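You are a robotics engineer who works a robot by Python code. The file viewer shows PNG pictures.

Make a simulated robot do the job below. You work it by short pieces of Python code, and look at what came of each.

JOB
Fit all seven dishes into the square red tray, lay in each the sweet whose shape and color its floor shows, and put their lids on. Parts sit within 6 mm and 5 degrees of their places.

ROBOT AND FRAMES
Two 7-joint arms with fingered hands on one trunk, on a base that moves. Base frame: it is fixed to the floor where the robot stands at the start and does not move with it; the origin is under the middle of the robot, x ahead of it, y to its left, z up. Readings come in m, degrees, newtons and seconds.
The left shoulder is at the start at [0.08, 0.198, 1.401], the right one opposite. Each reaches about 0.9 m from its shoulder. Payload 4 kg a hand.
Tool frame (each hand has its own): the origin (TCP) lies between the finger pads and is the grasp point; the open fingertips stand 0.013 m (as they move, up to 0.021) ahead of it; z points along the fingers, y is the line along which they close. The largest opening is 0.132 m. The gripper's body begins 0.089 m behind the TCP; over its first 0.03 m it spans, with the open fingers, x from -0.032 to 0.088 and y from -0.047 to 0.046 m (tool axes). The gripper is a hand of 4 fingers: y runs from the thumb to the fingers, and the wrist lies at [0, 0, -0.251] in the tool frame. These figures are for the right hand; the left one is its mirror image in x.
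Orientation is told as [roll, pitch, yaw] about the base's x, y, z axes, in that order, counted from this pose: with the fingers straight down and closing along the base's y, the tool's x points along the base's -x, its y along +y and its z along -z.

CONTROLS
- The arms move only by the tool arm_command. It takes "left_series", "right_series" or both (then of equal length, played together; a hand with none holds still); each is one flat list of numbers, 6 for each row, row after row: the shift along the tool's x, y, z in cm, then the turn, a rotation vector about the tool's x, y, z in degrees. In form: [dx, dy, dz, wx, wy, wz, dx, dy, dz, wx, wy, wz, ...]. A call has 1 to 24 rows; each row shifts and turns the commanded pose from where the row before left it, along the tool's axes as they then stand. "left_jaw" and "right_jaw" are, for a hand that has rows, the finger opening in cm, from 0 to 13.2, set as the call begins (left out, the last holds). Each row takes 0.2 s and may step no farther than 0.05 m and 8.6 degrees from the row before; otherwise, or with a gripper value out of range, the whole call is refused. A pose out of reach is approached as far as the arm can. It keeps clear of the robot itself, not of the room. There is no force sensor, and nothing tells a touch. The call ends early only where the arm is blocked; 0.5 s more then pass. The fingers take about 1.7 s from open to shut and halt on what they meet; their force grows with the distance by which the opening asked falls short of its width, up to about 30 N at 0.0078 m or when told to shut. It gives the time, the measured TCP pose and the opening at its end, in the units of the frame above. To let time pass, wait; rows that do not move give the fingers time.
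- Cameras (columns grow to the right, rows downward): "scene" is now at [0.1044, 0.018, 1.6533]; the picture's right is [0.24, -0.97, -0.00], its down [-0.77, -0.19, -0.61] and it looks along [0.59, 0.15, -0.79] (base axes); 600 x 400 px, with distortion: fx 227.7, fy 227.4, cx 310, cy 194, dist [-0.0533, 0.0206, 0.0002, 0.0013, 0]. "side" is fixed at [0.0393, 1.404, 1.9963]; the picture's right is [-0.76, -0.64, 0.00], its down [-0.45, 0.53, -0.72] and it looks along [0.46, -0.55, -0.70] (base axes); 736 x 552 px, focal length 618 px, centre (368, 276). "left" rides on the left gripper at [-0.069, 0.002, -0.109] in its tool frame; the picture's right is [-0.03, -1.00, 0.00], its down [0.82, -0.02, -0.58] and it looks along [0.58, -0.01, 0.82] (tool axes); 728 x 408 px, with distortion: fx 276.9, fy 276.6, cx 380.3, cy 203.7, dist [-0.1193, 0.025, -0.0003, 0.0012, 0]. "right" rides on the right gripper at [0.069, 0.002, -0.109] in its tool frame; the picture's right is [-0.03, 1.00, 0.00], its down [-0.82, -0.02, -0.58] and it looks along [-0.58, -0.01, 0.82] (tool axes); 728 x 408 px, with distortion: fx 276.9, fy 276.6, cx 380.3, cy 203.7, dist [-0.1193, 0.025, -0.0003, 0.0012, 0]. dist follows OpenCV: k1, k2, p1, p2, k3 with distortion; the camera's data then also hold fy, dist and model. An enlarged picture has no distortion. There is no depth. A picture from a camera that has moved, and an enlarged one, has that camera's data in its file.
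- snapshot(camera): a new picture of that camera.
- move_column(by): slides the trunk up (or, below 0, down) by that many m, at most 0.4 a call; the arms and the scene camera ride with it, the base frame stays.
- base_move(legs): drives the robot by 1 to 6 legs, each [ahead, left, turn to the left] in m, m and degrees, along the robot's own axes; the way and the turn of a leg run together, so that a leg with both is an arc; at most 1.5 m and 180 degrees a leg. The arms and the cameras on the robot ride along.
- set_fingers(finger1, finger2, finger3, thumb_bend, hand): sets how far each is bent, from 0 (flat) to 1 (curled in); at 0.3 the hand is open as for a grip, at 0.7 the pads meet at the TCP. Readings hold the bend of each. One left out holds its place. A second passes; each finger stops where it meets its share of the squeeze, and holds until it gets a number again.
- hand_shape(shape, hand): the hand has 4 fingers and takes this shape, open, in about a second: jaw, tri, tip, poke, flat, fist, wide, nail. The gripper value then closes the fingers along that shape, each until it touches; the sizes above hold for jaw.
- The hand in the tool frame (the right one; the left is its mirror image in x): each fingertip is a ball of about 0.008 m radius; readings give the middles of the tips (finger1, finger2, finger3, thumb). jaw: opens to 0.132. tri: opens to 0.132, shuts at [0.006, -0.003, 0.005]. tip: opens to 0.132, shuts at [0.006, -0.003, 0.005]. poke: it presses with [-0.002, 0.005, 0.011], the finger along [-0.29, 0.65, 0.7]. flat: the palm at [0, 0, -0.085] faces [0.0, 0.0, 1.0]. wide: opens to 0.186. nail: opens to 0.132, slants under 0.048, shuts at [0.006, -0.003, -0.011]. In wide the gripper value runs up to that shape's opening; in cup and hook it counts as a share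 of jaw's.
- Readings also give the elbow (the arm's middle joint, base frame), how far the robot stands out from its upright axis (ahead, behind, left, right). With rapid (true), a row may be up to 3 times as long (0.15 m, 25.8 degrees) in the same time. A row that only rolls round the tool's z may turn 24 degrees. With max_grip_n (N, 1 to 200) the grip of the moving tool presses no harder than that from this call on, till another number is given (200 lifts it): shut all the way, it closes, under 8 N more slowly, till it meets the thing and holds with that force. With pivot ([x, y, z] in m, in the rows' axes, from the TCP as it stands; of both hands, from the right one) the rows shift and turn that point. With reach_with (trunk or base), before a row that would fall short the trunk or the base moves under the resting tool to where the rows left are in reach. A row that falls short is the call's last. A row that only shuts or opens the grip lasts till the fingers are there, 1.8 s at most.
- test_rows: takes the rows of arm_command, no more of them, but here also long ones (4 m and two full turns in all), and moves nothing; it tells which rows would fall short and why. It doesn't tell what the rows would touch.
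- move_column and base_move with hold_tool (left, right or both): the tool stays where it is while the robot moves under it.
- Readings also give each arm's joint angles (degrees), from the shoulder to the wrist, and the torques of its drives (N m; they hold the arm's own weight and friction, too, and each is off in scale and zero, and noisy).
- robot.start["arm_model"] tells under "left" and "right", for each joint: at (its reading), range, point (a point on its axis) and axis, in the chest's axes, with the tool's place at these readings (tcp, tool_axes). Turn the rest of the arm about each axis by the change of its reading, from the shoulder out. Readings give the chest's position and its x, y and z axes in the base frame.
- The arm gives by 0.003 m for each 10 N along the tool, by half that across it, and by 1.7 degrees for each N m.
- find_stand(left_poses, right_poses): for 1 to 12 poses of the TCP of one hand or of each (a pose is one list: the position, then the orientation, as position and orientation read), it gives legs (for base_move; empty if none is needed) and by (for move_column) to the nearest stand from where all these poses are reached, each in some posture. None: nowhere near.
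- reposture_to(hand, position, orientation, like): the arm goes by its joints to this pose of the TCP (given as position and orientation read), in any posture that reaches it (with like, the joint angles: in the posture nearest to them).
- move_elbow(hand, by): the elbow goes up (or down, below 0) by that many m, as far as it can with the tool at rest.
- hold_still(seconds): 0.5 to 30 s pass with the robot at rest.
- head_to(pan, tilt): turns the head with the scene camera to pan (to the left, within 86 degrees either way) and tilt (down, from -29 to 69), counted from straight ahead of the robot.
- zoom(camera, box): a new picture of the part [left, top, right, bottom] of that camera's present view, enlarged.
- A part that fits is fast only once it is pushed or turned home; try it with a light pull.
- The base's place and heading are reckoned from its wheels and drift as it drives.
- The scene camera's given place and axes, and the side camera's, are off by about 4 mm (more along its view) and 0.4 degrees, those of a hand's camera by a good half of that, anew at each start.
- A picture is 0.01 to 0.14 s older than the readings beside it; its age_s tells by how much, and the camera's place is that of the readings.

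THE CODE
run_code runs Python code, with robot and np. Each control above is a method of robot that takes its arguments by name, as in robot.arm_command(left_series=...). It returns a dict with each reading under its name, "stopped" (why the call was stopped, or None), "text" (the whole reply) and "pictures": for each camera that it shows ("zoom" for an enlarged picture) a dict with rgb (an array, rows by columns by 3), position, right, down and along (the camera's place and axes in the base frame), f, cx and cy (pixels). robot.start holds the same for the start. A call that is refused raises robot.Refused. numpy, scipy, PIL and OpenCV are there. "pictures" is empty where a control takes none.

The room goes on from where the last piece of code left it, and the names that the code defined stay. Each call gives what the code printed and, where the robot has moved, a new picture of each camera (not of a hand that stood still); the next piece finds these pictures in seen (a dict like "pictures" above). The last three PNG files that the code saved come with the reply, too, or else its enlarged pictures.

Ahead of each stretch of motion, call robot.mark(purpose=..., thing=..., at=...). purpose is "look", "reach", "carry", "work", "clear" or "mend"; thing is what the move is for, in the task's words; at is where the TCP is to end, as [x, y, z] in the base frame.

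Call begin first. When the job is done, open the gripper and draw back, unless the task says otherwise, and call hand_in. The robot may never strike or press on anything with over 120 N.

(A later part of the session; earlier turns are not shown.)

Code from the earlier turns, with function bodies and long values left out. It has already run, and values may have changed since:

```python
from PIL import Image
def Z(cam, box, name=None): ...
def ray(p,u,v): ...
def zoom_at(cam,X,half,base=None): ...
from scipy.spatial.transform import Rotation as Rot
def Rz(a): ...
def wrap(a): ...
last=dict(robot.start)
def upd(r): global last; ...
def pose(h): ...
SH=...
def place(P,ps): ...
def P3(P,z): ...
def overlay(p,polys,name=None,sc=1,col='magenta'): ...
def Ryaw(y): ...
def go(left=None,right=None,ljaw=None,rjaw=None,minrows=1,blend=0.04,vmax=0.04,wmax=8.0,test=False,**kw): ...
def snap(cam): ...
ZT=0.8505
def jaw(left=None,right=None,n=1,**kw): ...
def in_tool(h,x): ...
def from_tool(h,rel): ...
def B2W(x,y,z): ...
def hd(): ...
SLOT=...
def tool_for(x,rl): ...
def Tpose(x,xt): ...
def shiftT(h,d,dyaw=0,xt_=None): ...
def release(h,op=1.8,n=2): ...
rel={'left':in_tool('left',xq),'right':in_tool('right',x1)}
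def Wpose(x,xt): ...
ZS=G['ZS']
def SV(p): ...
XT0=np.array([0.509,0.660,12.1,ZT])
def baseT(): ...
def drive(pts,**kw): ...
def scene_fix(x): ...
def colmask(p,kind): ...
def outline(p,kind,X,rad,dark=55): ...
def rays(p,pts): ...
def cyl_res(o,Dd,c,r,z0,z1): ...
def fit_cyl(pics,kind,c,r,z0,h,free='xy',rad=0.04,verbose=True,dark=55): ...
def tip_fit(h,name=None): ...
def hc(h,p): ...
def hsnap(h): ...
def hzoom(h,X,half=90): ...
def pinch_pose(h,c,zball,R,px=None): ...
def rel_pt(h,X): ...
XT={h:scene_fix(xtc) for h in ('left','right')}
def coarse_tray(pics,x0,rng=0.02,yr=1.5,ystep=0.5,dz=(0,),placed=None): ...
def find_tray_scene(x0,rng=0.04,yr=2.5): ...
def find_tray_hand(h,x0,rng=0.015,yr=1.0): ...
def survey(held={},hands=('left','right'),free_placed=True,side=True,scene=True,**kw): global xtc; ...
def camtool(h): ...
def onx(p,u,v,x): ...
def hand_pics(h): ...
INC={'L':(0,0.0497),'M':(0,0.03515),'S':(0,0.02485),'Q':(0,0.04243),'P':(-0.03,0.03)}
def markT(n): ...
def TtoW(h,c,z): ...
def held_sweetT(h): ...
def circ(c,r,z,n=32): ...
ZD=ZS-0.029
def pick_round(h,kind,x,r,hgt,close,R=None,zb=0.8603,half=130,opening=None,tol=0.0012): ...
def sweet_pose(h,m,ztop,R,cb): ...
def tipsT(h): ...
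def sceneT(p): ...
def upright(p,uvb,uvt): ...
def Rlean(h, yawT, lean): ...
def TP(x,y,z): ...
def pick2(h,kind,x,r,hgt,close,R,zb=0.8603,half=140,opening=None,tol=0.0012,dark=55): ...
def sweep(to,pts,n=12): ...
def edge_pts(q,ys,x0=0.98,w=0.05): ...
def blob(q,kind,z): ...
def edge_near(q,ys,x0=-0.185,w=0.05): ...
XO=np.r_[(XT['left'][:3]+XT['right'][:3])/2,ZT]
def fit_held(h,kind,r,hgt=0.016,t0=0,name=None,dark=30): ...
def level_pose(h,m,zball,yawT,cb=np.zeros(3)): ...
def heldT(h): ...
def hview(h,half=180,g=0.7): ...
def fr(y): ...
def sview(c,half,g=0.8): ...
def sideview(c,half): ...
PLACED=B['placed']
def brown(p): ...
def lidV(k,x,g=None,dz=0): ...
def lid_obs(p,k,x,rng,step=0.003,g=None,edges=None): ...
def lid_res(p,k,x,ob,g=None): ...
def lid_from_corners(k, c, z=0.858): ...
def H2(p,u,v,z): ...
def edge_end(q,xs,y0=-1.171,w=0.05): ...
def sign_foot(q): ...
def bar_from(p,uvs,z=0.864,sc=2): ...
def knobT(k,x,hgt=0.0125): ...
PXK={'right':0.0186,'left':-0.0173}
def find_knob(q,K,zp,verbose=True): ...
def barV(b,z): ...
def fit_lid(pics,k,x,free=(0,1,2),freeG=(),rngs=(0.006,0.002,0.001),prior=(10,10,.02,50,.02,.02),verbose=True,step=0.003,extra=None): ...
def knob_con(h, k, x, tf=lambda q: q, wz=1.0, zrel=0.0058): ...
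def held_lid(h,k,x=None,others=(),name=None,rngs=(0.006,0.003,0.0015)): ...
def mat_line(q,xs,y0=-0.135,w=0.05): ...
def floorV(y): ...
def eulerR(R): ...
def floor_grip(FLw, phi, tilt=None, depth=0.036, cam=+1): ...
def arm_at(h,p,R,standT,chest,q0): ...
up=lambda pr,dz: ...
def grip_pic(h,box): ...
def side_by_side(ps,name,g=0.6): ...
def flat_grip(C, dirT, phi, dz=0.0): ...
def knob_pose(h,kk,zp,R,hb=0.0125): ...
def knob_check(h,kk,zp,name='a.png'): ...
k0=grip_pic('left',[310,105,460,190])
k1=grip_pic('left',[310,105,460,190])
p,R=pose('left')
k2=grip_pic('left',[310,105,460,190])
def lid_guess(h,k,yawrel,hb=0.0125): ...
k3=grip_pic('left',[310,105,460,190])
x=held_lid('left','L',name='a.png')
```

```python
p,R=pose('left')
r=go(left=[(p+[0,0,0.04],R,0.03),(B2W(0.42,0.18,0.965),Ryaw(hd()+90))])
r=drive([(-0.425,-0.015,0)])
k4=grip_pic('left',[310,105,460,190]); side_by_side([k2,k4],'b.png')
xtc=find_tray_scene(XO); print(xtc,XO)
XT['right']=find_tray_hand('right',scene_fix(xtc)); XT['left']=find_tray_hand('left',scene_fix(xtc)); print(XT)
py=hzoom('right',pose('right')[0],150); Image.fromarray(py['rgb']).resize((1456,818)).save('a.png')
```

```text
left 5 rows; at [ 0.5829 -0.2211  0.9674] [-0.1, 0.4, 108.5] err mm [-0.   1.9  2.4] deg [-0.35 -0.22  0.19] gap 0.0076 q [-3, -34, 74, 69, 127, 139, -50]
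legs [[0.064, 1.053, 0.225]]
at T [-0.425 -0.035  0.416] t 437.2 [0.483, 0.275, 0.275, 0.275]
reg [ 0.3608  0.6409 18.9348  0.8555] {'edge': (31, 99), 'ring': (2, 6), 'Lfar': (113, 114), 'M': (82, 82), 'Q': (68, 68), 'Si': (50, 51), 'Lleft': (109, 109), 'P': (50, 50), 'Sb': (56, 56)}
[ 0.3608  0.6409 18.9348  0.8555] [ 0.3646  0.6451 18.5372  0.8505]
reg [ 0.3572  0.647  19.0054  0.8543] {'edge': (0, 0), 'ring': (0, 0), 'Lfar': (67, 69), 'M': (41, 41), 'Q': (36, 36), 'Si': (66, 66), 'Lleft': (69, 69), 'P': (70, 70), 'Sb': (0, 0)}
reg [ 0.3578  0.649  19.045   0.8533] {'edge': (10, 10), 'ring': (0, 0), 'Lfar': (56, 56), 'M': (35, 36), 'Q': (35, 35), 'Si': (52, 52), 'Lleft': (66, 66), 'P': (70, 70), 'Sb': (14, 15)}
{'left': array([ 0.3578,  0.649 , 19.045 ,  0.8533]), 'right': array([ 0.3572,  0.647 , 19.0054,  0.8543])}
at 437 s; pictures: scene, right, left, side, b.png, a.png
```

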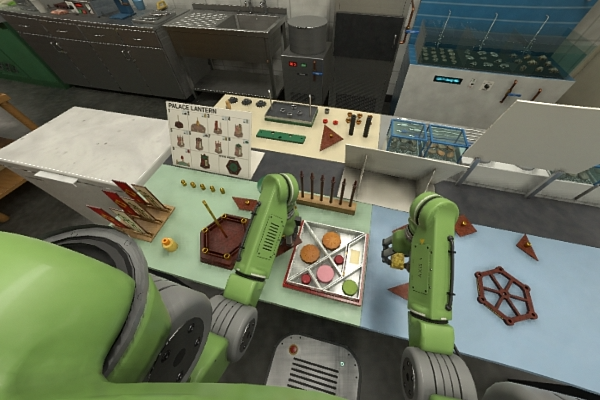

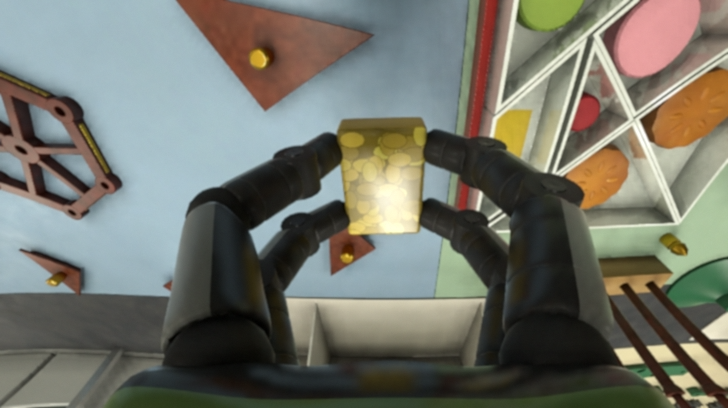

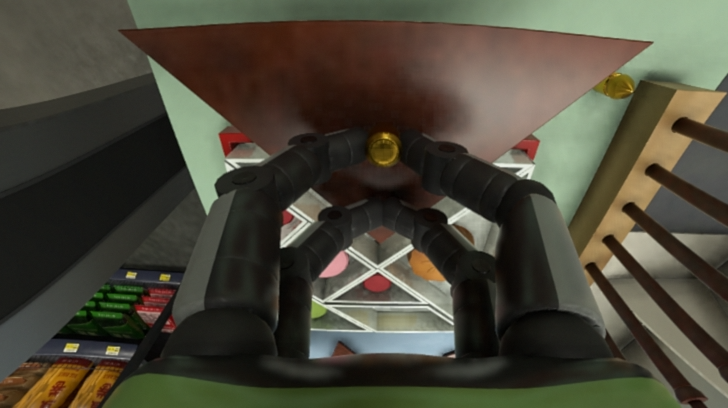

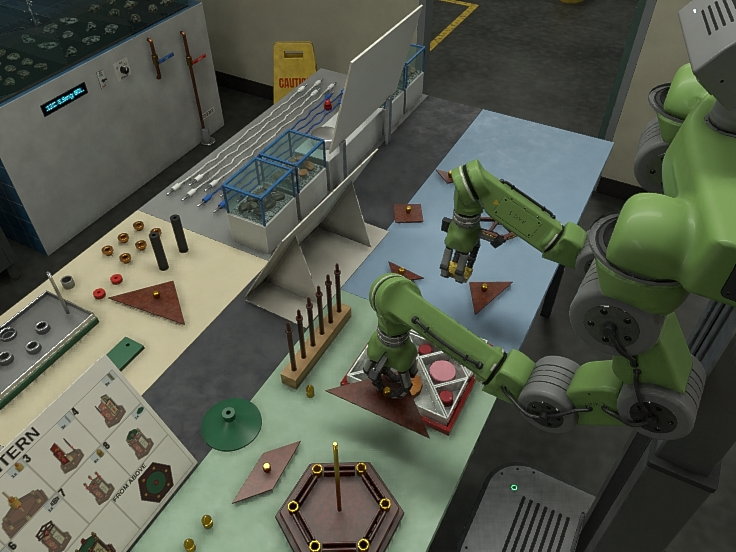

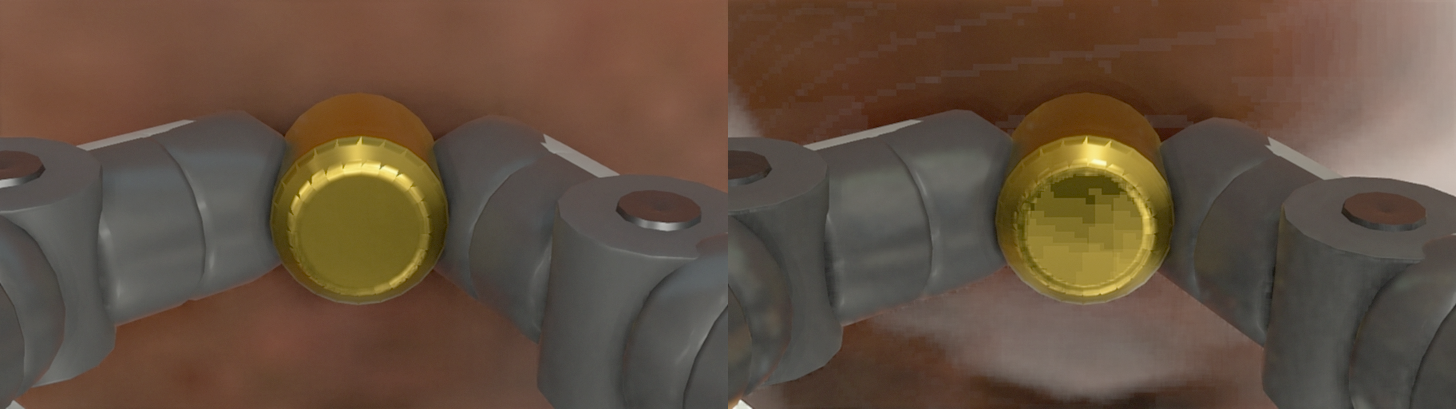

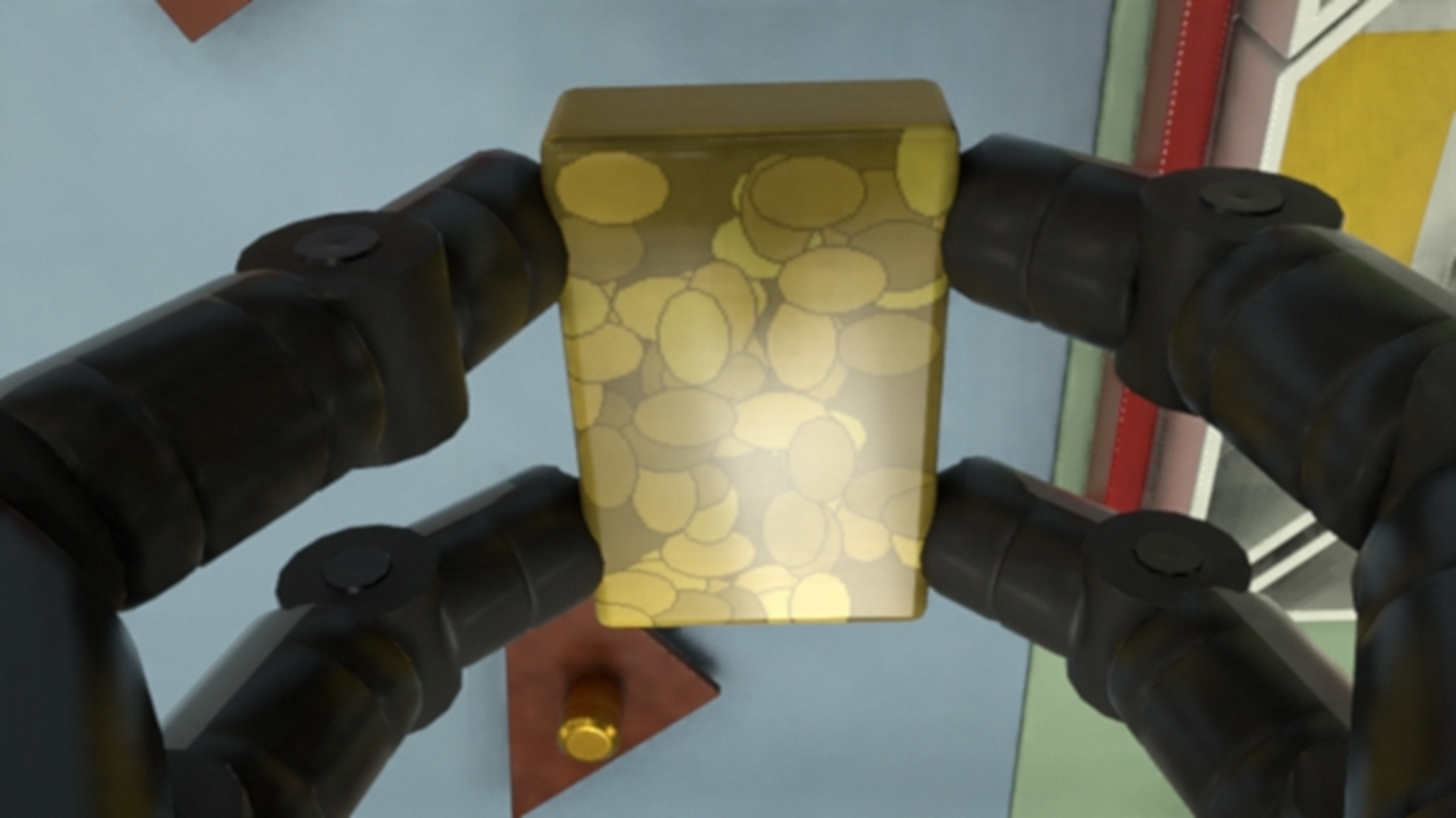

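```python
XO=np.r_[(XT['left'][:3]+XT['right'][:3])/2,ZT]
p,R=pose('right'); uvs=[(540,141),(959,125),(927,620),(597,629)]
for dz in (0,-0.002,-0.004): bar_from(py,uvs,p[2]+dz)
zb=p[2]-0.002; b=bar_from(py,uvs,zb); xb=np.r_[b[0],b[1],b[2]+180,zb,0,0]; rel['right']=in_tool('right',xb); print(rel['right'][0],last['right_fingertips'])
h='right'; m=markT('P')
tg=np.r_[m,PLACED['P'][1][2],0,0,0]; tg[3]=ZS+0.0098+0.0037+0.002-0.002-rel['right'][0][2]+0.0
pt=tool_for(Wpose(tg,XT[h]),rel[h]); print(pt[0],tg,eulerR(pt[1]))
robot.mark(purpose='carry',thing='yellow sweet into the parallelogram dish',at=[float(v) for v in pt[0]])
r=go(right=[(pt[0]+[0,0,0.04],pt[1]),(pt[0]+[0,0,0.007],pt[1],0.02)],blend=0.02)
B=survey(hands=('right',),free_placed=False,verbose=False)
q=hview('right',150,1.0); print(tipsT('right').round(4))
xh=Tpose(from_tool(h,rel[h]),XT[h]); print(xh)
def barV(b,z,L=0.02865,W_=0.01865): return P3(place([[-L,-W_],[L,-W_],[L,W_],[-L,W_]],b),z)
overlay(q,[barV(xh,xh[3]),barV(tg,ZD,0.0266,0.0166)]+[B['V'][n] for n in PLACED],'a.png',sc=2,col='cyan')
```

```text
bar [0.4238 0.4529] len 0.0573 wid 0.037 dir -161.43 109.24
bar [0.425  0.4533] len 0.0583 wid 0.0377 dir -161.43 109.24
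bar [0.4262 0.4536] len 0.0594 wid 0.0384 dir -161.43 109.24
bar [0.425  0.4533] len 0.0583 wid 0.0377 dir -161.43 109.24
[-0.0007 -0.0003  0.002 ] [[0.0177, 0.024, 0.0031], [-0.0173, 0.0239, 0.0044], [-0.0184, -0.0243, 0.0043], [0.0182, -0.0239, 0.0055]]
[0.414  0.5711 0.9067] [ 0.0297 -0.0906  0.3294  0.9009  0.      0.    ] [-0.19999999999999868, -0.30000000000000676, 19.16159884859618]
right 7 rows; at [0.4158 0.5715 0.9131] [-0.2, -0.2, 19.1] err mm [ 1.8  0.4 -0.6] deg [-0.03  0.09 -0.06] gap 0.0358 q [-21, -10, 44, 73, 129, 136, 60]
[[ 0.0134 -0.0663  0.9069]
 [ 0.0484 -0.0665  0.9057]
 [ 0.0494 -0.1147  0.906 ]
 [ 0.0128 -0.1142  0.9047]]
[ 0.0321 -0.0911  0.0549  0.9082  0.0003  0.1   ]
at 439 s; pictures: scene, right, side, a.png
```

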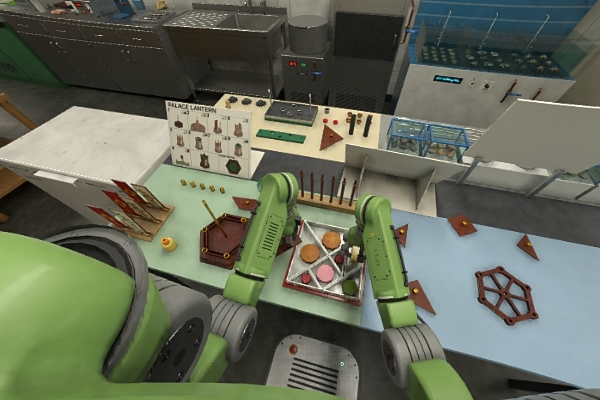

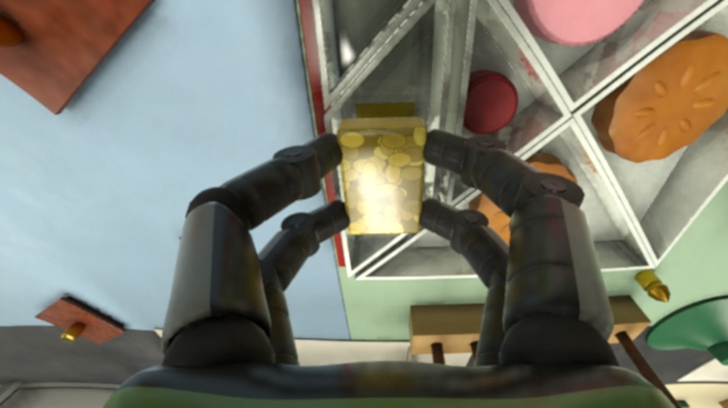

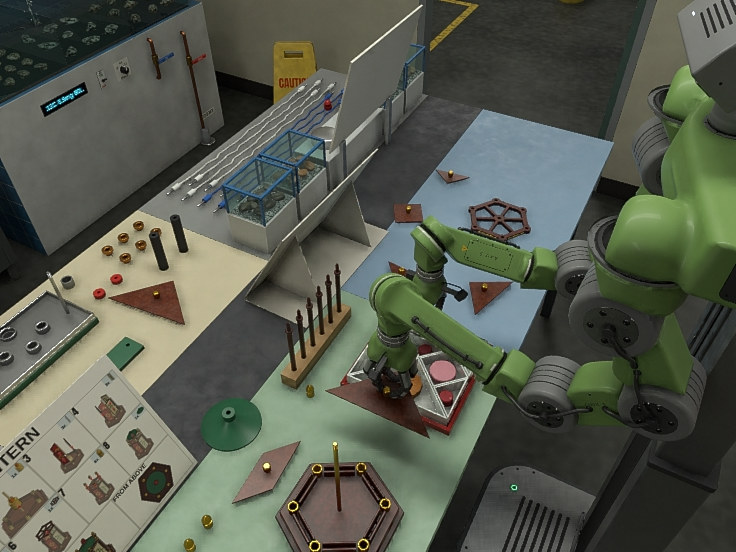

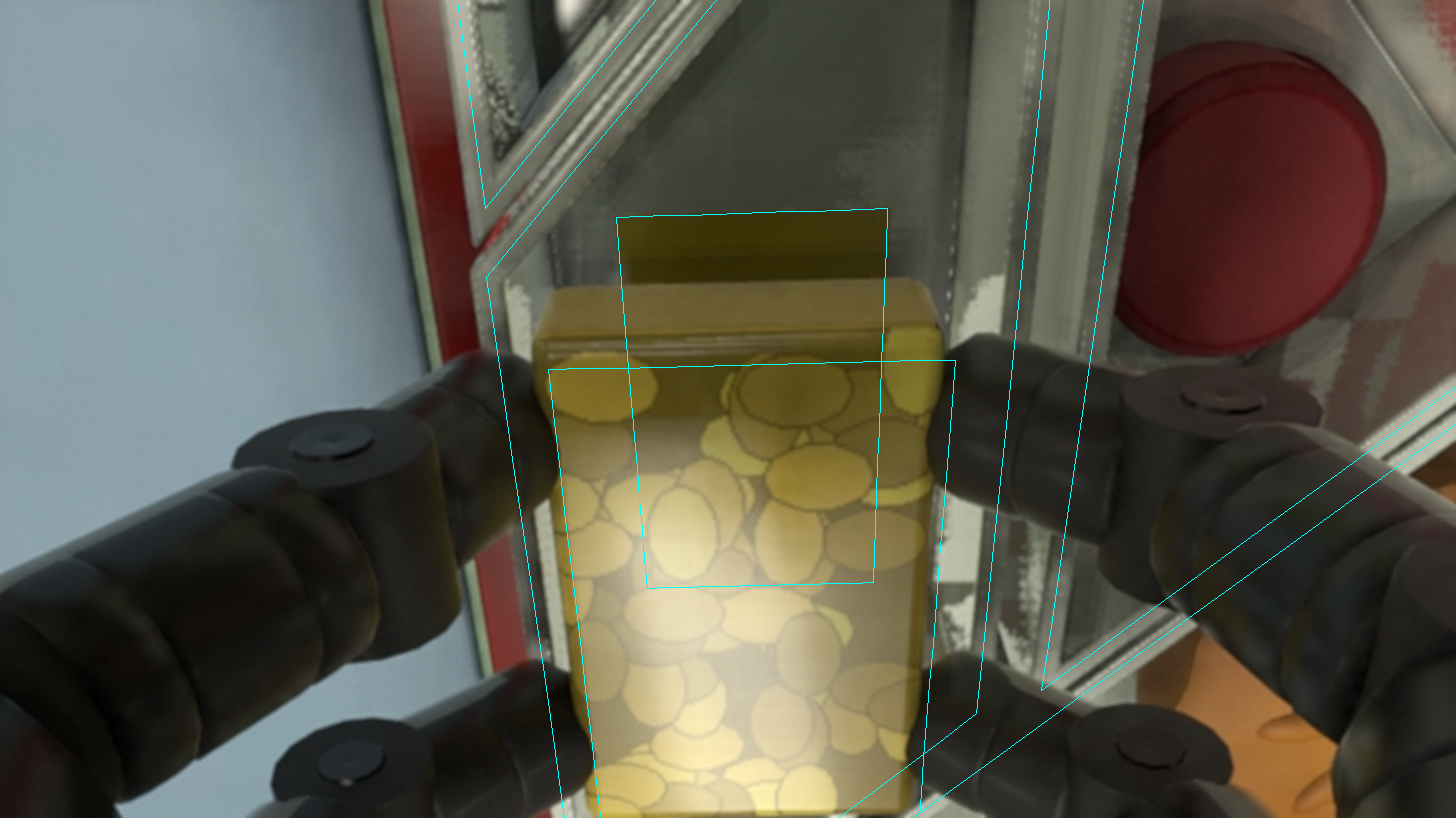

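```python
uvs=[(532,340),(944,325),(915,812),(587,820)]
for z in (0.907,0.909,0.911): b=bar_from(q,uvs,z)
b=bar_from(q,uvs,0.909); d=markT('P')-b[:2]; dy=wrap(PLACED['P'][1][2]-(b[2]+180)); print(d,dy,B['cams']['right'])
p,R=shiftT('right',(d[0],d[1],-0.0068),dy,XT['right'])
go(right=[(p,R)]); print(tipsT('right').round(4))
robot.mark(purpose='clear',thing='yellow sweet',at=[float(v) for v in p])
release('right',4.2,n=3)
B=survey(hands=('right',),verbose=True)
q=hview('right',150,1.0); overlay(q,[barV(tg,ZD+0.015)]+[B['V'][n] for n in PLACED],'a.png',sc=2,col='cyan')
```

```text
bar [ 0.0303 -0.0923] len 0.0589 wid 0.0382 dir -179.83 90.69
bar [ 0.029  -0.0923] len 0.0578 wid 0.0375 dir -179.83 90.69
bar [ 0.0277 -0.0922] len 0.0567 wid 0.0368 dir -179.83 90.69
bar [ 0.029  -0.0923] len 0.0578 wid 0.0375 dir -179.83 90.69
[0.0007 0.0017] 0.16422511060210354 [-0.0004  0.0005 -0.0001 -0.0873 -0.079  -0.0814]
right 1 rows; at [0.4157 0.5738 0.9058] [-0.2, -0.5, 19.5] err mm [-0.2  0.5 -0.5] deg [ 0.1  -0.28  0.24] gap 0.0358 q [-22, -10, 42, 73, 131, 132, 62]
[[ 0.0139 -0.0642  0.8995]
 [ 0.0489 -0.0642  0.8985]
 [ 0.0503 -0.1124  0.8988]
 [ 0.0137 -0.1121  0.8973]]
released 0.0425
  side [-1.16  0.31  0.74  0.02 -0.05 -0.01] edge 30/30, Lfar 30/31, M 6/7, Q 53/54, Si 15/15, Lleft 63/63, P 1/2, Sb 56/56
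  scene [-0.85 -2.07 -3.42  0.15 -0.14  0.02] edge 54/55, ring 0/1, Lfar 89/89, M 63/65, Q 68/68, Si 33/35, Lleft 110/110, P 26/27, Sb 56/56
  right [-0.02  0.51 -0.31 -0.16 -0.06 -0.08] edge 17/17, Lfar 75/75, M 10/14, Q 12/12, Si 30/45, Lleft 12/14, P 26/35
  Lfar off mm/deg [0.38 2.01 0.14]
  M off mm/deg [ 0.35  0.08 -0.16]
  Q off mm/deg [ 0.5  -0.09  0.  ]
  Si off mm/deg [1.04 2.5  0.03]
  Lleft off mm/deg [ 0.03 -0.19  0.19]
  P off mm/deg [ 0.16 -0.73  0.18]
  Sb off mm/deg [ 0.86 -1.32  0.37]
at 441 s; pictures: scene, right, side, a.png
```

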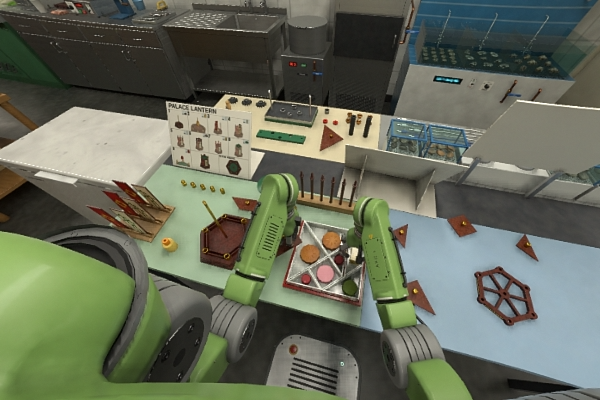

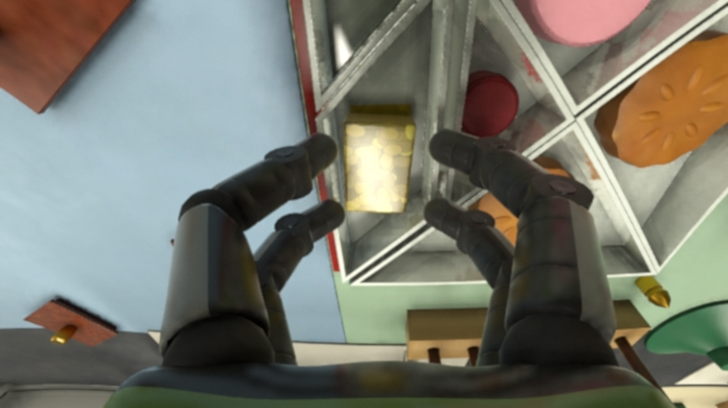

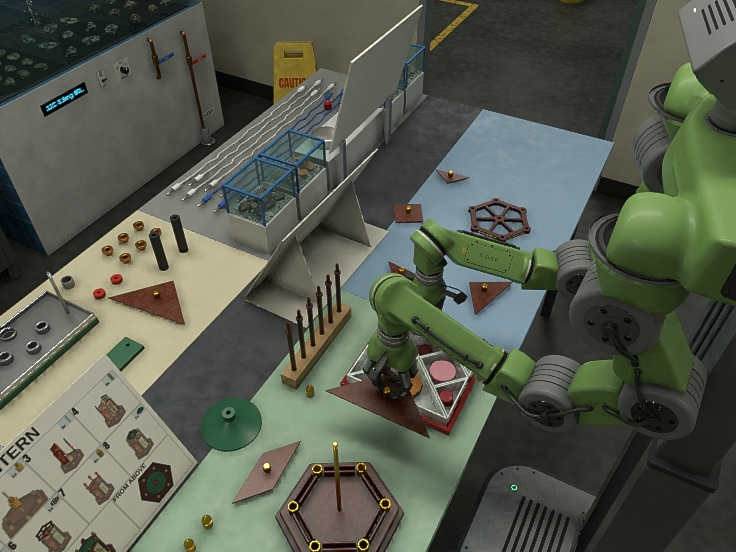

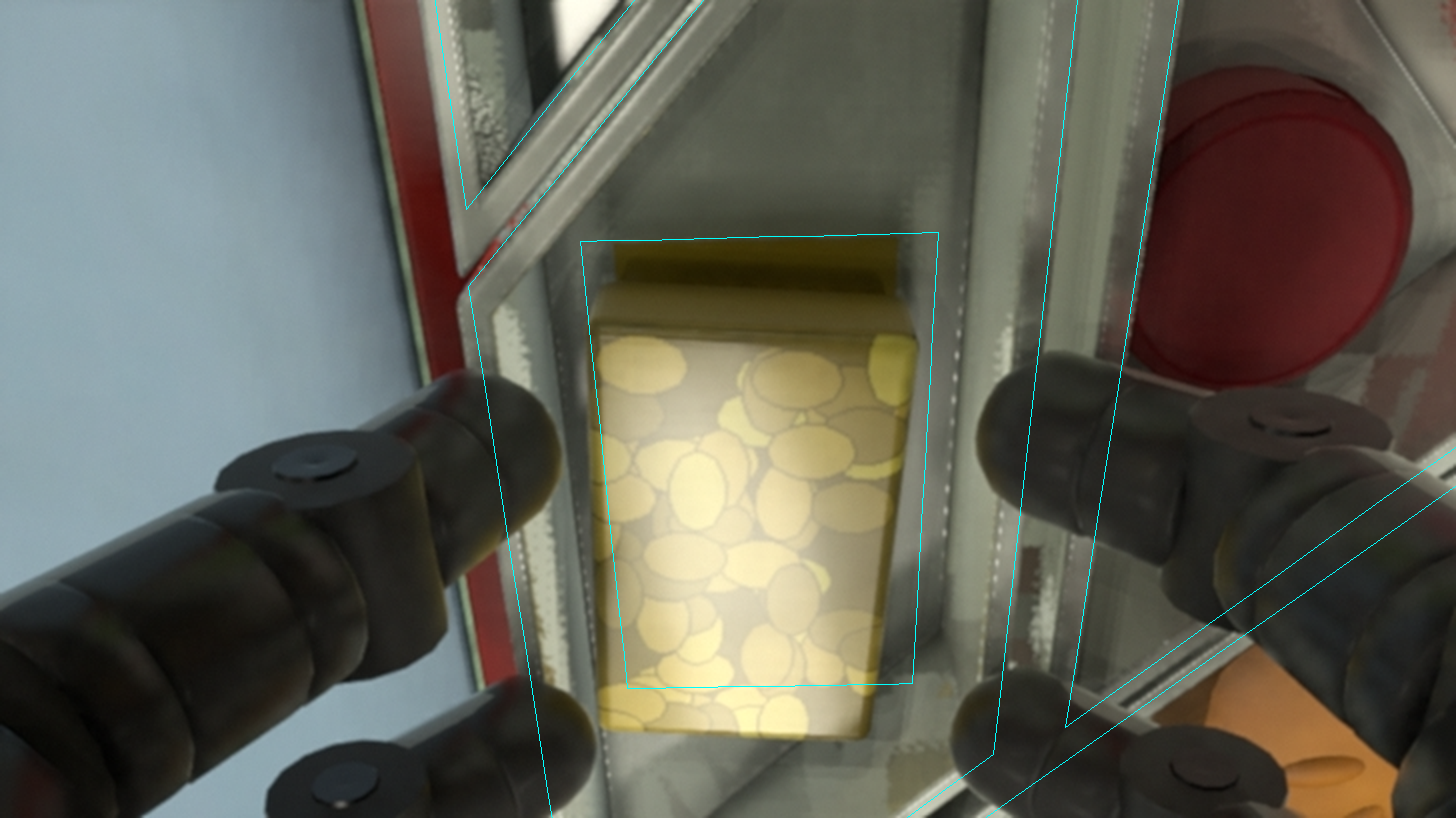

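```python
uvs=[(589,326),(919,335),(870,740),(600,730)]
for z in (ZD+0.012,ZD+0.015,ZD+0.017): b=bar_from(q,uvs,z)
print(markT('P'))
q2=sview((0.035,-0.09),22,1.0); b=bar_from(q,uvs,ZD+0.015); overlay(q2,[barV(b,ZD+0.015),barV(tg,ZD,0.0266,0.0166)],'a.png',sc=2,col='cyan')
```

```text
bar [ 0.0403 -0.0934] len 0.0568 wid 0.037 dir 176.15 86.94
bar [ 0.0386 -0.0933] len 0.0555 wid 0.0361 dir 176.15 86.94
bar [ 0.0375 -0.0933] len 0.0547 wid 0.0356 dir 176.15 86.94
[ 0.0297 -0.0906]
bar [ 0.0386 -0.0933] len 0.0555 wid 0.0361 dir 176.15 86.94
at 441 s; pictures: a.png
```

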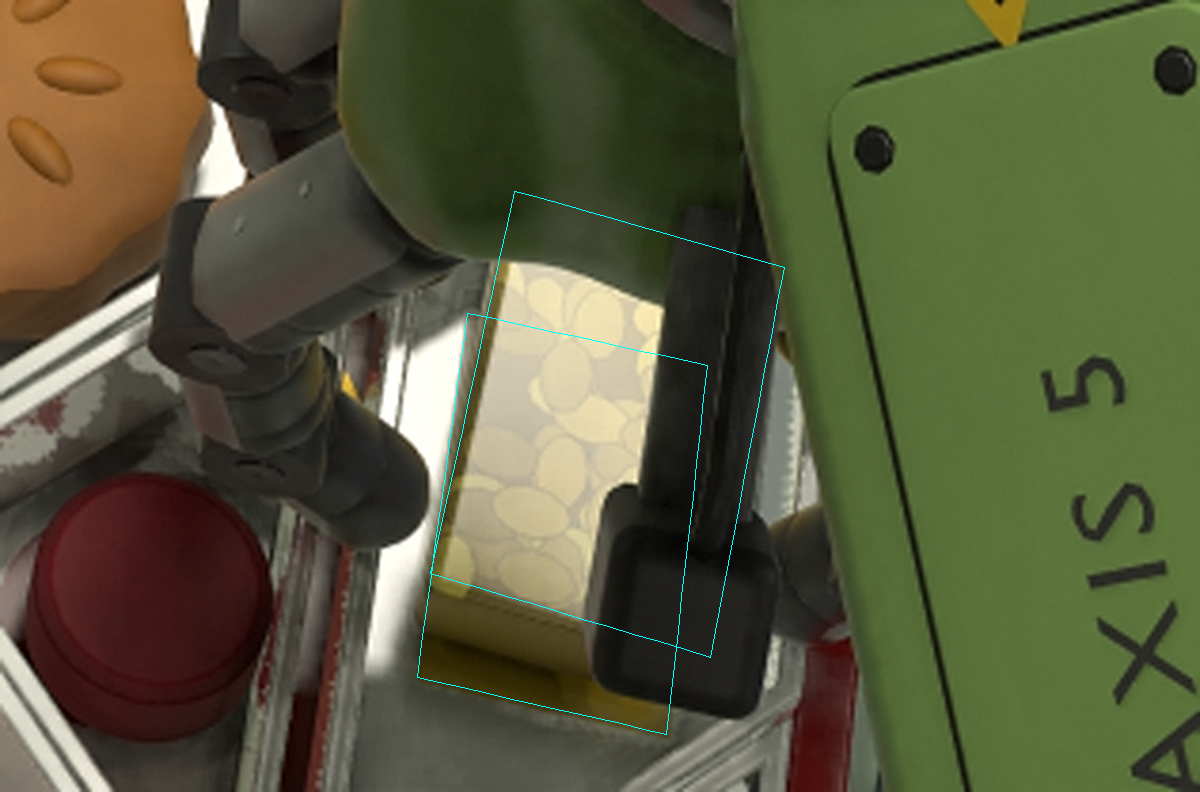

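```python
YB=b.copy(); h='right'
Rn=Ryaw(XT[h][2])@Rot.from_euler('y',-18,degrees=True).as_matrix()
tip0=np.array([0.018,0.038,0.014])
pre=TtoW(h,(0.079,-0.097),ZS+0.035)-Rn@tip0
p,R=pose(h); W=[(p+[0,0,0.03],R,0.025),(pre,Rn)]
t=go(right=W,test=True,blend=0.015)
robot.mark(purpose='mend',thing='yellow sweet, 9 mm off its mark',at=[float(v) for v in pre-[0,0,0.05]])
if 'fall short' not in t['text']:
    go(right=W,blend=0.015)
    r=upd(robot.set_fingers(finger1=0.0,finger2=1.0,finger3=1.0,thumb_bend=1.0,hand='right'))
    print(last['right_bend'],last['right_fingertips'],last['time_s'])
    B=survey(hands=('right',),free_placed=False,verbose=False); print(tipsT('right').round(4))
    Image.fromarray(sview((0.07,-0.11),40,0.8)['rgb']).resize((1200,792)).save('a.png')
    q=hzoom('left',pose('right')[0],120); Image.fromarray((255*(q['rgb']/255.)**0.6).astype(np.uint8)).save('b.png')
    Image.fromarray(SV(zoom_at('side',np.r_[XT0[:2]+Rz(XT0[2])@np.array([0.07,-0.11]),0.94],45))['rgb']).save('c.png')
```

```text
5 rows; every row is in reach
right fingertips at the last pose, as now bent (base frame): [[0.462, 0.572, 0.937], [0.494, 0.583, 0.948], [0.512, 0.53, 0.948], [0.48, 0.519, 0.937]]
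right 5 rows; at [0.4855 0.5514 0.947 ] [0.3, -17.8, 19.1] err mm [-0.6  0.2  0.7] deg [0.2  0.28 0.09] gap 0.0426 q [-16, -13, 40, 85, 136, 117, 65]
[0.21, 0.73, 0.73, 1.0] [[0.0184, 0.0839, -0.0026], [-0.0178, 0.0053, -0.0019], [-0.0179, -0.0046, -0.0027], [0.018, 0.0294, -0.0358]] 444.1
[[ 0.0693 -0.0478  0.9422]
 [ 0.1041 -0.1264  0.9523]
 [ 0.1039 -0.1363  0.9531]
 [ 0.0596 -0.1024  0.9738]]
at 444 s; pictures: scene, right, side, a.png, b.png, c.png
```

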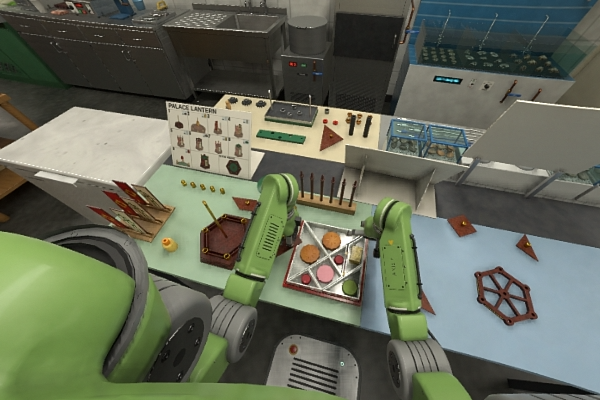

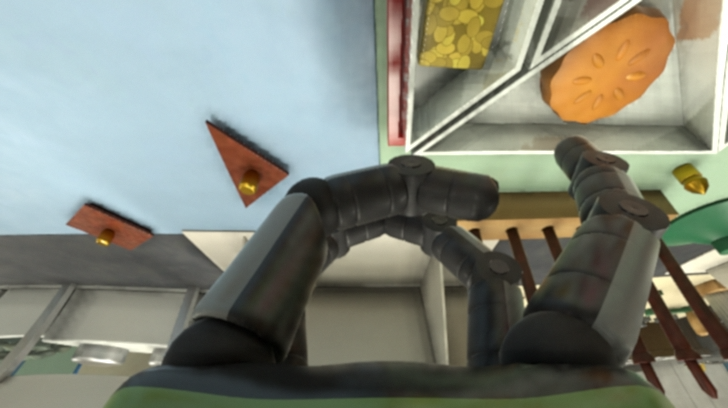

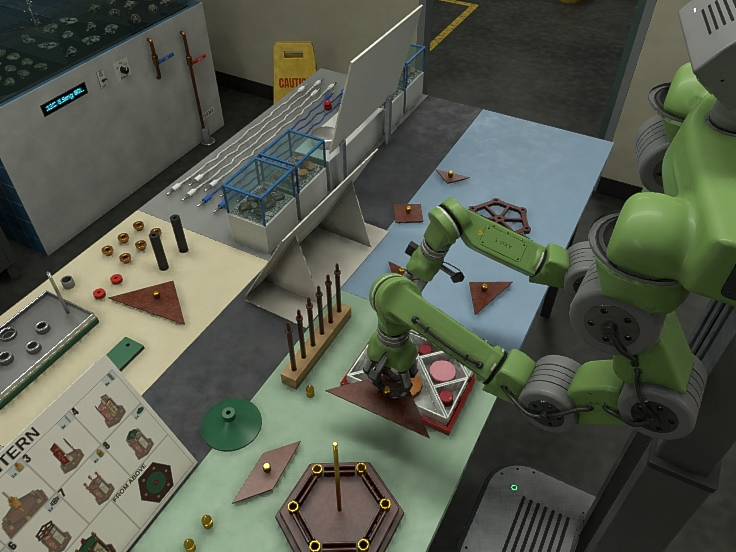

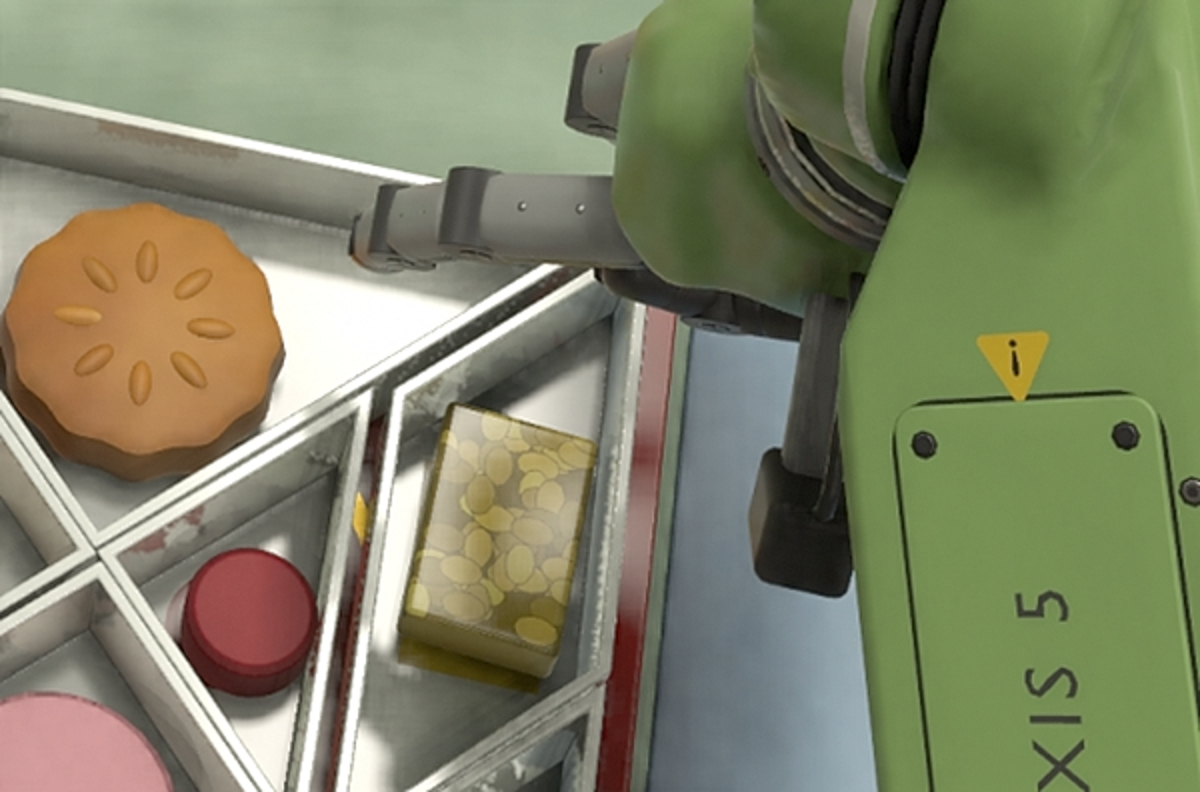

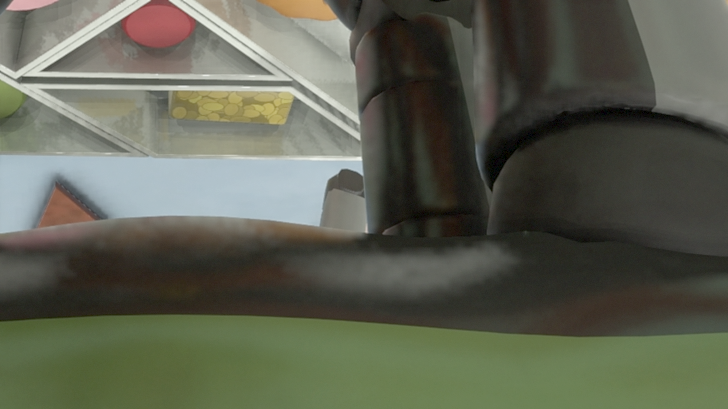

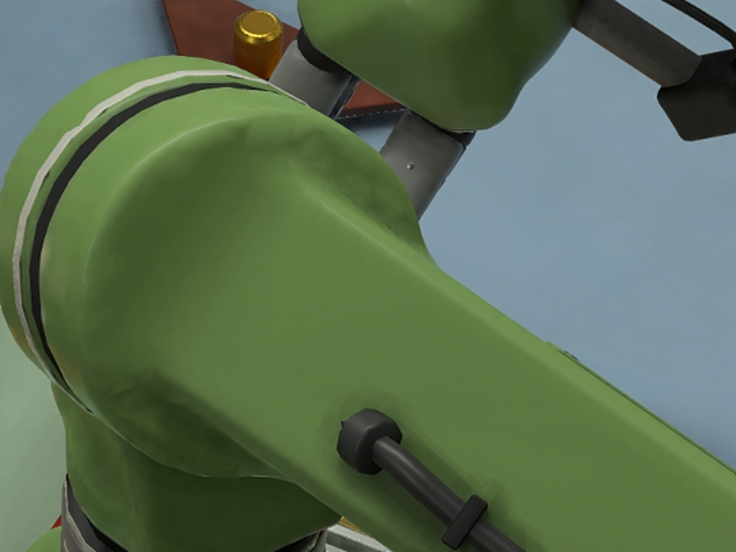

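```python
import inspect
r=snap('right'); Image.fromarray(r['rgb']).save('a.png')
q=sview((0.0,0.0),60); Image.fromarray(q['rgb']).save('b.png')
q2=SV(zoom_at('side',[0.51,0.60,0.92],100)); Image.fromarray(q2['rgb']).save('c.png')
print({k:v for k,v in last.items() if k not in('pictures','text')})
print(tipsT('right').round(4)); print(XT,XO,xtc,baseT())
print(SH,INC,PLACED,SLOT)
```

```text
{'stopped': None, 'time_s': 444.1, 'left_position': [0.3131, 0.784, 0.9646], 'left_orientation': [-0.2, 0.3, 109.1], 'left_finger_gap': 0.0076, 'left_shape': 'jaw', 'left_bend': [0.67, 0.72, 0.72, 0.67], 'left_fingertips': [[-0.0186, 0.0127, 0.0034], [0.0185, 0.0051, 0.0046], [0.0183, -0.0057, 0.004], [-0.0184, -0.0122, 0.0041]], 'left_joint angles': [-2.9, -34.7, 74.4, 68.5, 127.6, 138.2, -49.5], 'left_joint torques': [-0.17, 6.03, 12.52, 6.05, 0.05, -0.28, 0.21], 'left_elbow': [0.0194, 0.6971, 1.1565], 'right_position': [0.4852, 0.5512, 0.9472], 'right_orientation': [0.2, -17.8, 19.1], 'right_finger_gap': 0.0492, 'right_shape': 'fingers', 'right_bend': [0.21, 0.73, 0.73, 1.0], 'right_fingertips': [[0.0184, 0.0839, -0.0026], [-0.0178, 0.0053, -0.0019], [-0.0179, -0.0046, -0.0027], [0.018, 0.0294, -0.0358]], 'right_joint angles': [-15.7, -13.4, 40.5, 85.3, 136.5, 116.6, 65.4], 'right_joint torques': [-0.53, 6.93, 11.08, 5.28, -0.04, -0.31, -0.02], 'right_elbow': [0.1672, 0.3545, 1.1051], 'trunk travel left (down, up)': [-0.812, 0.028], 'robot x, y, heading': [-0.0302, 0.4804, 18.9], 'stands out': [0.539, 0.275, 0.275, 0.281], 'chest position': [-0.0276, 0.4764, 1.4008], 'chest axes': [[0.9458, 0.3247, -0.0016], [-0.3247, 0.9458, -0.0002], [0.0015, 0.0008, 1.0]], 'head pan, tilt': [13.8, 52.4], 'arm_model': {'left': {'at': [-1.84, -62.37, 94.01, 85.23, 109.94, 159.44, -158.21], 'range':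 [[-107.0, 107.0], [-66.0, 124.0], [-26.0, 95.0], [2.0, 147.0], [-164.0, 164.0], [-164.0, 164.0], [-172.0, 172.0]], 'point': [[0.0789, 0.1974, 0.1003], [0.079, 0.1974, 0.0002], [-0.0697, 0.2022, -0.0778], [0.0491, 0.1984, -0.2018], [0.1525, 0.1951, -0.1897], [0.3374, 0.1891, -0.0958], [0.3374, 0.1891, -0.1658]], 'axis': [[-0.0007, -0.0001, 1.0], [-0.0322, -0.9995, -0.0001], [-0.0322, -0.9995, -0.0001], [-0.0322, -0.9995, -0.0001], [-0.8912, 0.0287, -0.4527], [-0.8046, 0.3213, 0.4994], [-0.0009, 0.0, 1.0]], 'slides': [False, False, False, False, False, False, False], 'tcp': [0.3376, 0.1891, -0.3471], 'tool_axes': [[-1.0, -0.0003, -0.0009], [-0.0003, 1.0, 0.0], [0.0009, 0.0, -1.0]]}, 'right': {'at': [-10.36, -53.87, 92.46, 79.45, 105.82, 163.86, 26.18], 'range': [[-107.0, 107.0], [-66.0, 124.0], [-26.0, 95.0], [2.0, 147.0], [-164.0, 164.0], [-164.0, 164.0], [-172.0, 172.0]], 'point': [[0.0789, -0.1976, 0.1002], [0.079, -0.1976, 0.0002], [-0.0544, -0.222, -0.0989], [0.0765, -0.1981, -0.2076], [0.1779, -0.1795, -0.1935], [0.3579, -0.1466, -0.0958], [0.358, -0.1466, -0.1658]], 'axis': [[0.0007, 0.0001, -1.0], [0.1799, -0.9837, 0.0001], [0.1799, -0.9837, 0.0001], [0.1799, -0.9837, 0.0001], [0.8679, 0.1587, 0.4708], [0.7774, 0.3821, -0.4996], [0.0008, 0.0, -1.0]], 'slides': [False, False, False, False, False, False, False], 'tcp': [0.3581, -0.1466, -0.3471], 'tool_axes': [[-1.0, 0.0, -0.0007], [0.0, 1.0, 0.0], [0.0008, 0.0, -1.0]]}}, "left joints allow a turn about the tool's z of": [130.0, -240.0], "right joints allow a turn about the tool's z of": [110.0, -250.0], 'cut short': 'leg 1', 'left hand out of reach, approached as far as the arm can': "row 11 (row 11: the arm would meet the robot's body; short by 0.012 m and 0.0 degrees)"}
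[[ 0.0693 -0.0478  0.9422]
 [ 0.1041 -0.1264  0.9523]
 [ 0.1039 -0.1363  0.9531]
 [ 0.0596 -0.1024  0.9738]]
{'left': array([ 0.3578,  0.649 , 19.045 ,  0.8533]), 'right': array([ 0.3574,  0.6475, 19.0965,  0.8521])} [ 0.3575  0.648  19.0252  0.8505] [ 0.3607  0.641  18.9317  0.8555] [-0.42   -0.0367 -0.0774]
{'L': array([[-0.12,  0.  ],
       [ 0.12,  0.  ],
       [ 0.  ,  0.12]]), 'M': array([[-0.0849,  0.    ],
       [ 0.0849,  0.    ],
       [ 0.    ,  0.0849]]), 'S': array([[-0.06,  0.  ],
       [ 0.06,  0.  ],
       [ 0.  ,  0.06]]), 'Q': array([[-0.0424,  0.    ],
       [ 0.0424,  0.    ],
       [ 0.0424,  0.0849],
       [-0.0424,  0.0849]]), 'P': array([[-0.06,  0.  ],
       [ 0.06,  0.  ],
       [ 0.  ,  0.06],
       [-0.12,  0.06]])} {'L': (0, 0.0497), 'M': (0, 0.03515), 'S': (0, 0.02485), 'Q': (0, 0.04243), 'P': (-0.03, 0.03)} {'Lfar': ('L', array([ 0.1205,  0.0022, 90.1576])), 'M': ('M', array([ -0.0597,  -0.0596, 134.7831])), 'Q': ('Q', array([ -0.0295,   0.0299, 134.9513])), 'Si': ('S', array([ 0.0011, -0.0574, -0.1138])), 'Lleft': ('L', array([  0.    ,   0.1199, 180.1695])), 'P': ('P', array([ 0.0598, -0.1204,  0.3294])), 'Sb': ('S', array([ -0.1192,   0.0588, -89.5937]))} {'Lfar': ('L', (0.12, 0, 90)), 'Lleft': ('L', (0, 0.12, 180)), 'M': ('M', (-0.06, -0.06, 135)), 'Sb': ('S', (-0.12, 0.06, -90)), 'Si': ('S', (0, -0.06, 0)), 'Q': ('Q', (-0.03, 0.03, 135)), 'P': ('P', (0.06, -0.12, 0))}
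at 444 s; pictures: a.png, b.png, c.png
```

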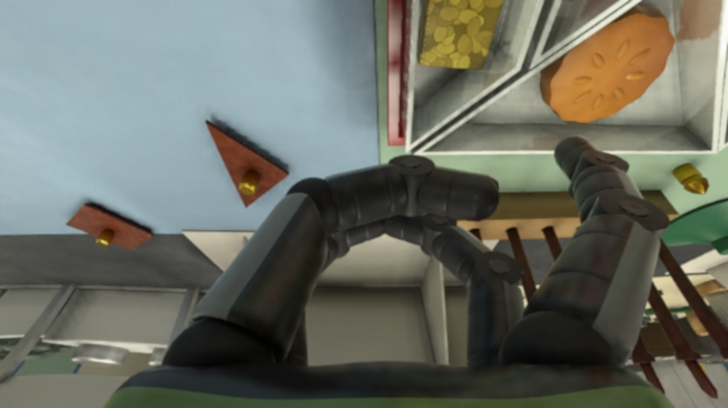

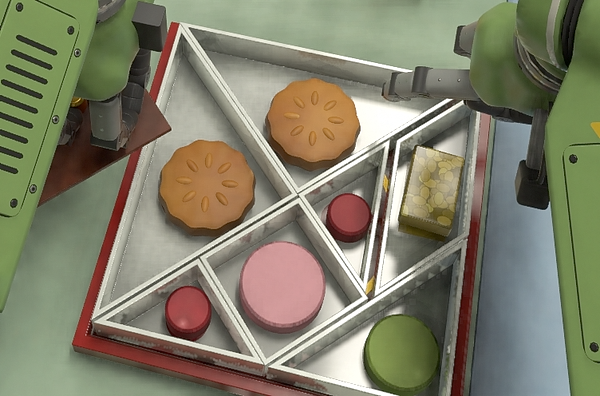

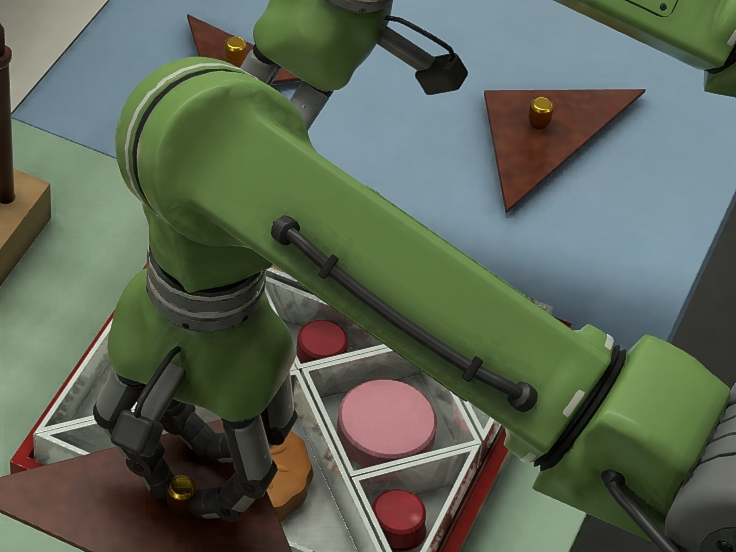

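```python
r=robot.snapshot(camera='right'); print([k for k in r.keys()]); print(r['text'][:400])
p0=hsnap('right'); pz=hc('right',Z('right',[270,100,700,341])); Image.fromarray((255*(pz['rgb']/255.)**0.55).astype(np.uint8)).resize((1456,816),Image.LANCZOS).save('a.png')
P,R=pose('right')
def tool_hit(p,u,v,xp):
    o=R.T@(p['position']-P); d=R.T@np.array(ray(p,u,v)).ravel(); t=(xp-o[0])/d[0]; return o+t*d
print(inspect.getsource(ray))
for n,(u,v,xp) in dict(f1_j3=(605,158,0.028),f1_j2=(645,213,0.028),th_j3=(412,166,0.028),f2_j3=(436,222,-0.008),f2_j2=(495,266,-0.008)).items(): print(n,tool_hit(p0,u,v,xp).round(4))
print(YB,markT('P'))
```

```text
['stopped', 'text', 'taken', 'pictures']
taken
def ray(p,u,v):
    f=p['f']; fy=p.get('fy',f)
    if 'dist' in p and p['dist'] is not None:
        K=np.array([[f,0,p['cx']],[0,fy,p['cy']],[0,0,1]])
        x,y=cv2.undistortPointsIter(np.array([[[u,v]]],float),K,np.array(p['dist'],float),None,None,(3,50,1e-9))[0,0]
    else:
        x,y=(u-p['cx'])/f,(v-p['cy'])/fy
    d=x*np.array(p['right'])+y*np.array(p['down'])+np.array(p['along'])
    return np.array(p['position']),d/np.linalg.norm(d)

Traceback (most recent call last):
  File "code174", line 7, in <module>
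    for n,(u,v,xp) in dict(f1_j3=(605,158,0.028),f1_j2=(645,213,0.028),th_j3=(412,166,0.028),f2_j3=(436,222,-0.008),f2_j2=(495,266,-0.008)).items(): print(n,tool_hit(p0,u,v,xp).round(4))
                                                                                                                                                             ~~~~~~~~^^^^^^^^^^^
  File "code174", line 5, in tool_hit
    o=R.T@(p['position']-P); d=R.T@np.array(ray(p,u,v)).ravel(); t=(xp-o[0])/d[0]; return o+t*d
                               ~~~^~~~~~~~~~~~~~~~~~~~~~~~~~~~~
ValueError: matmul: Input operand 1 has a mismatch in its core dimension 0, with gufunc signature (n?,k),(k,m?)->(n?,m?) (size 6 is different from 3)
at 444 s; pictures: a.png
```

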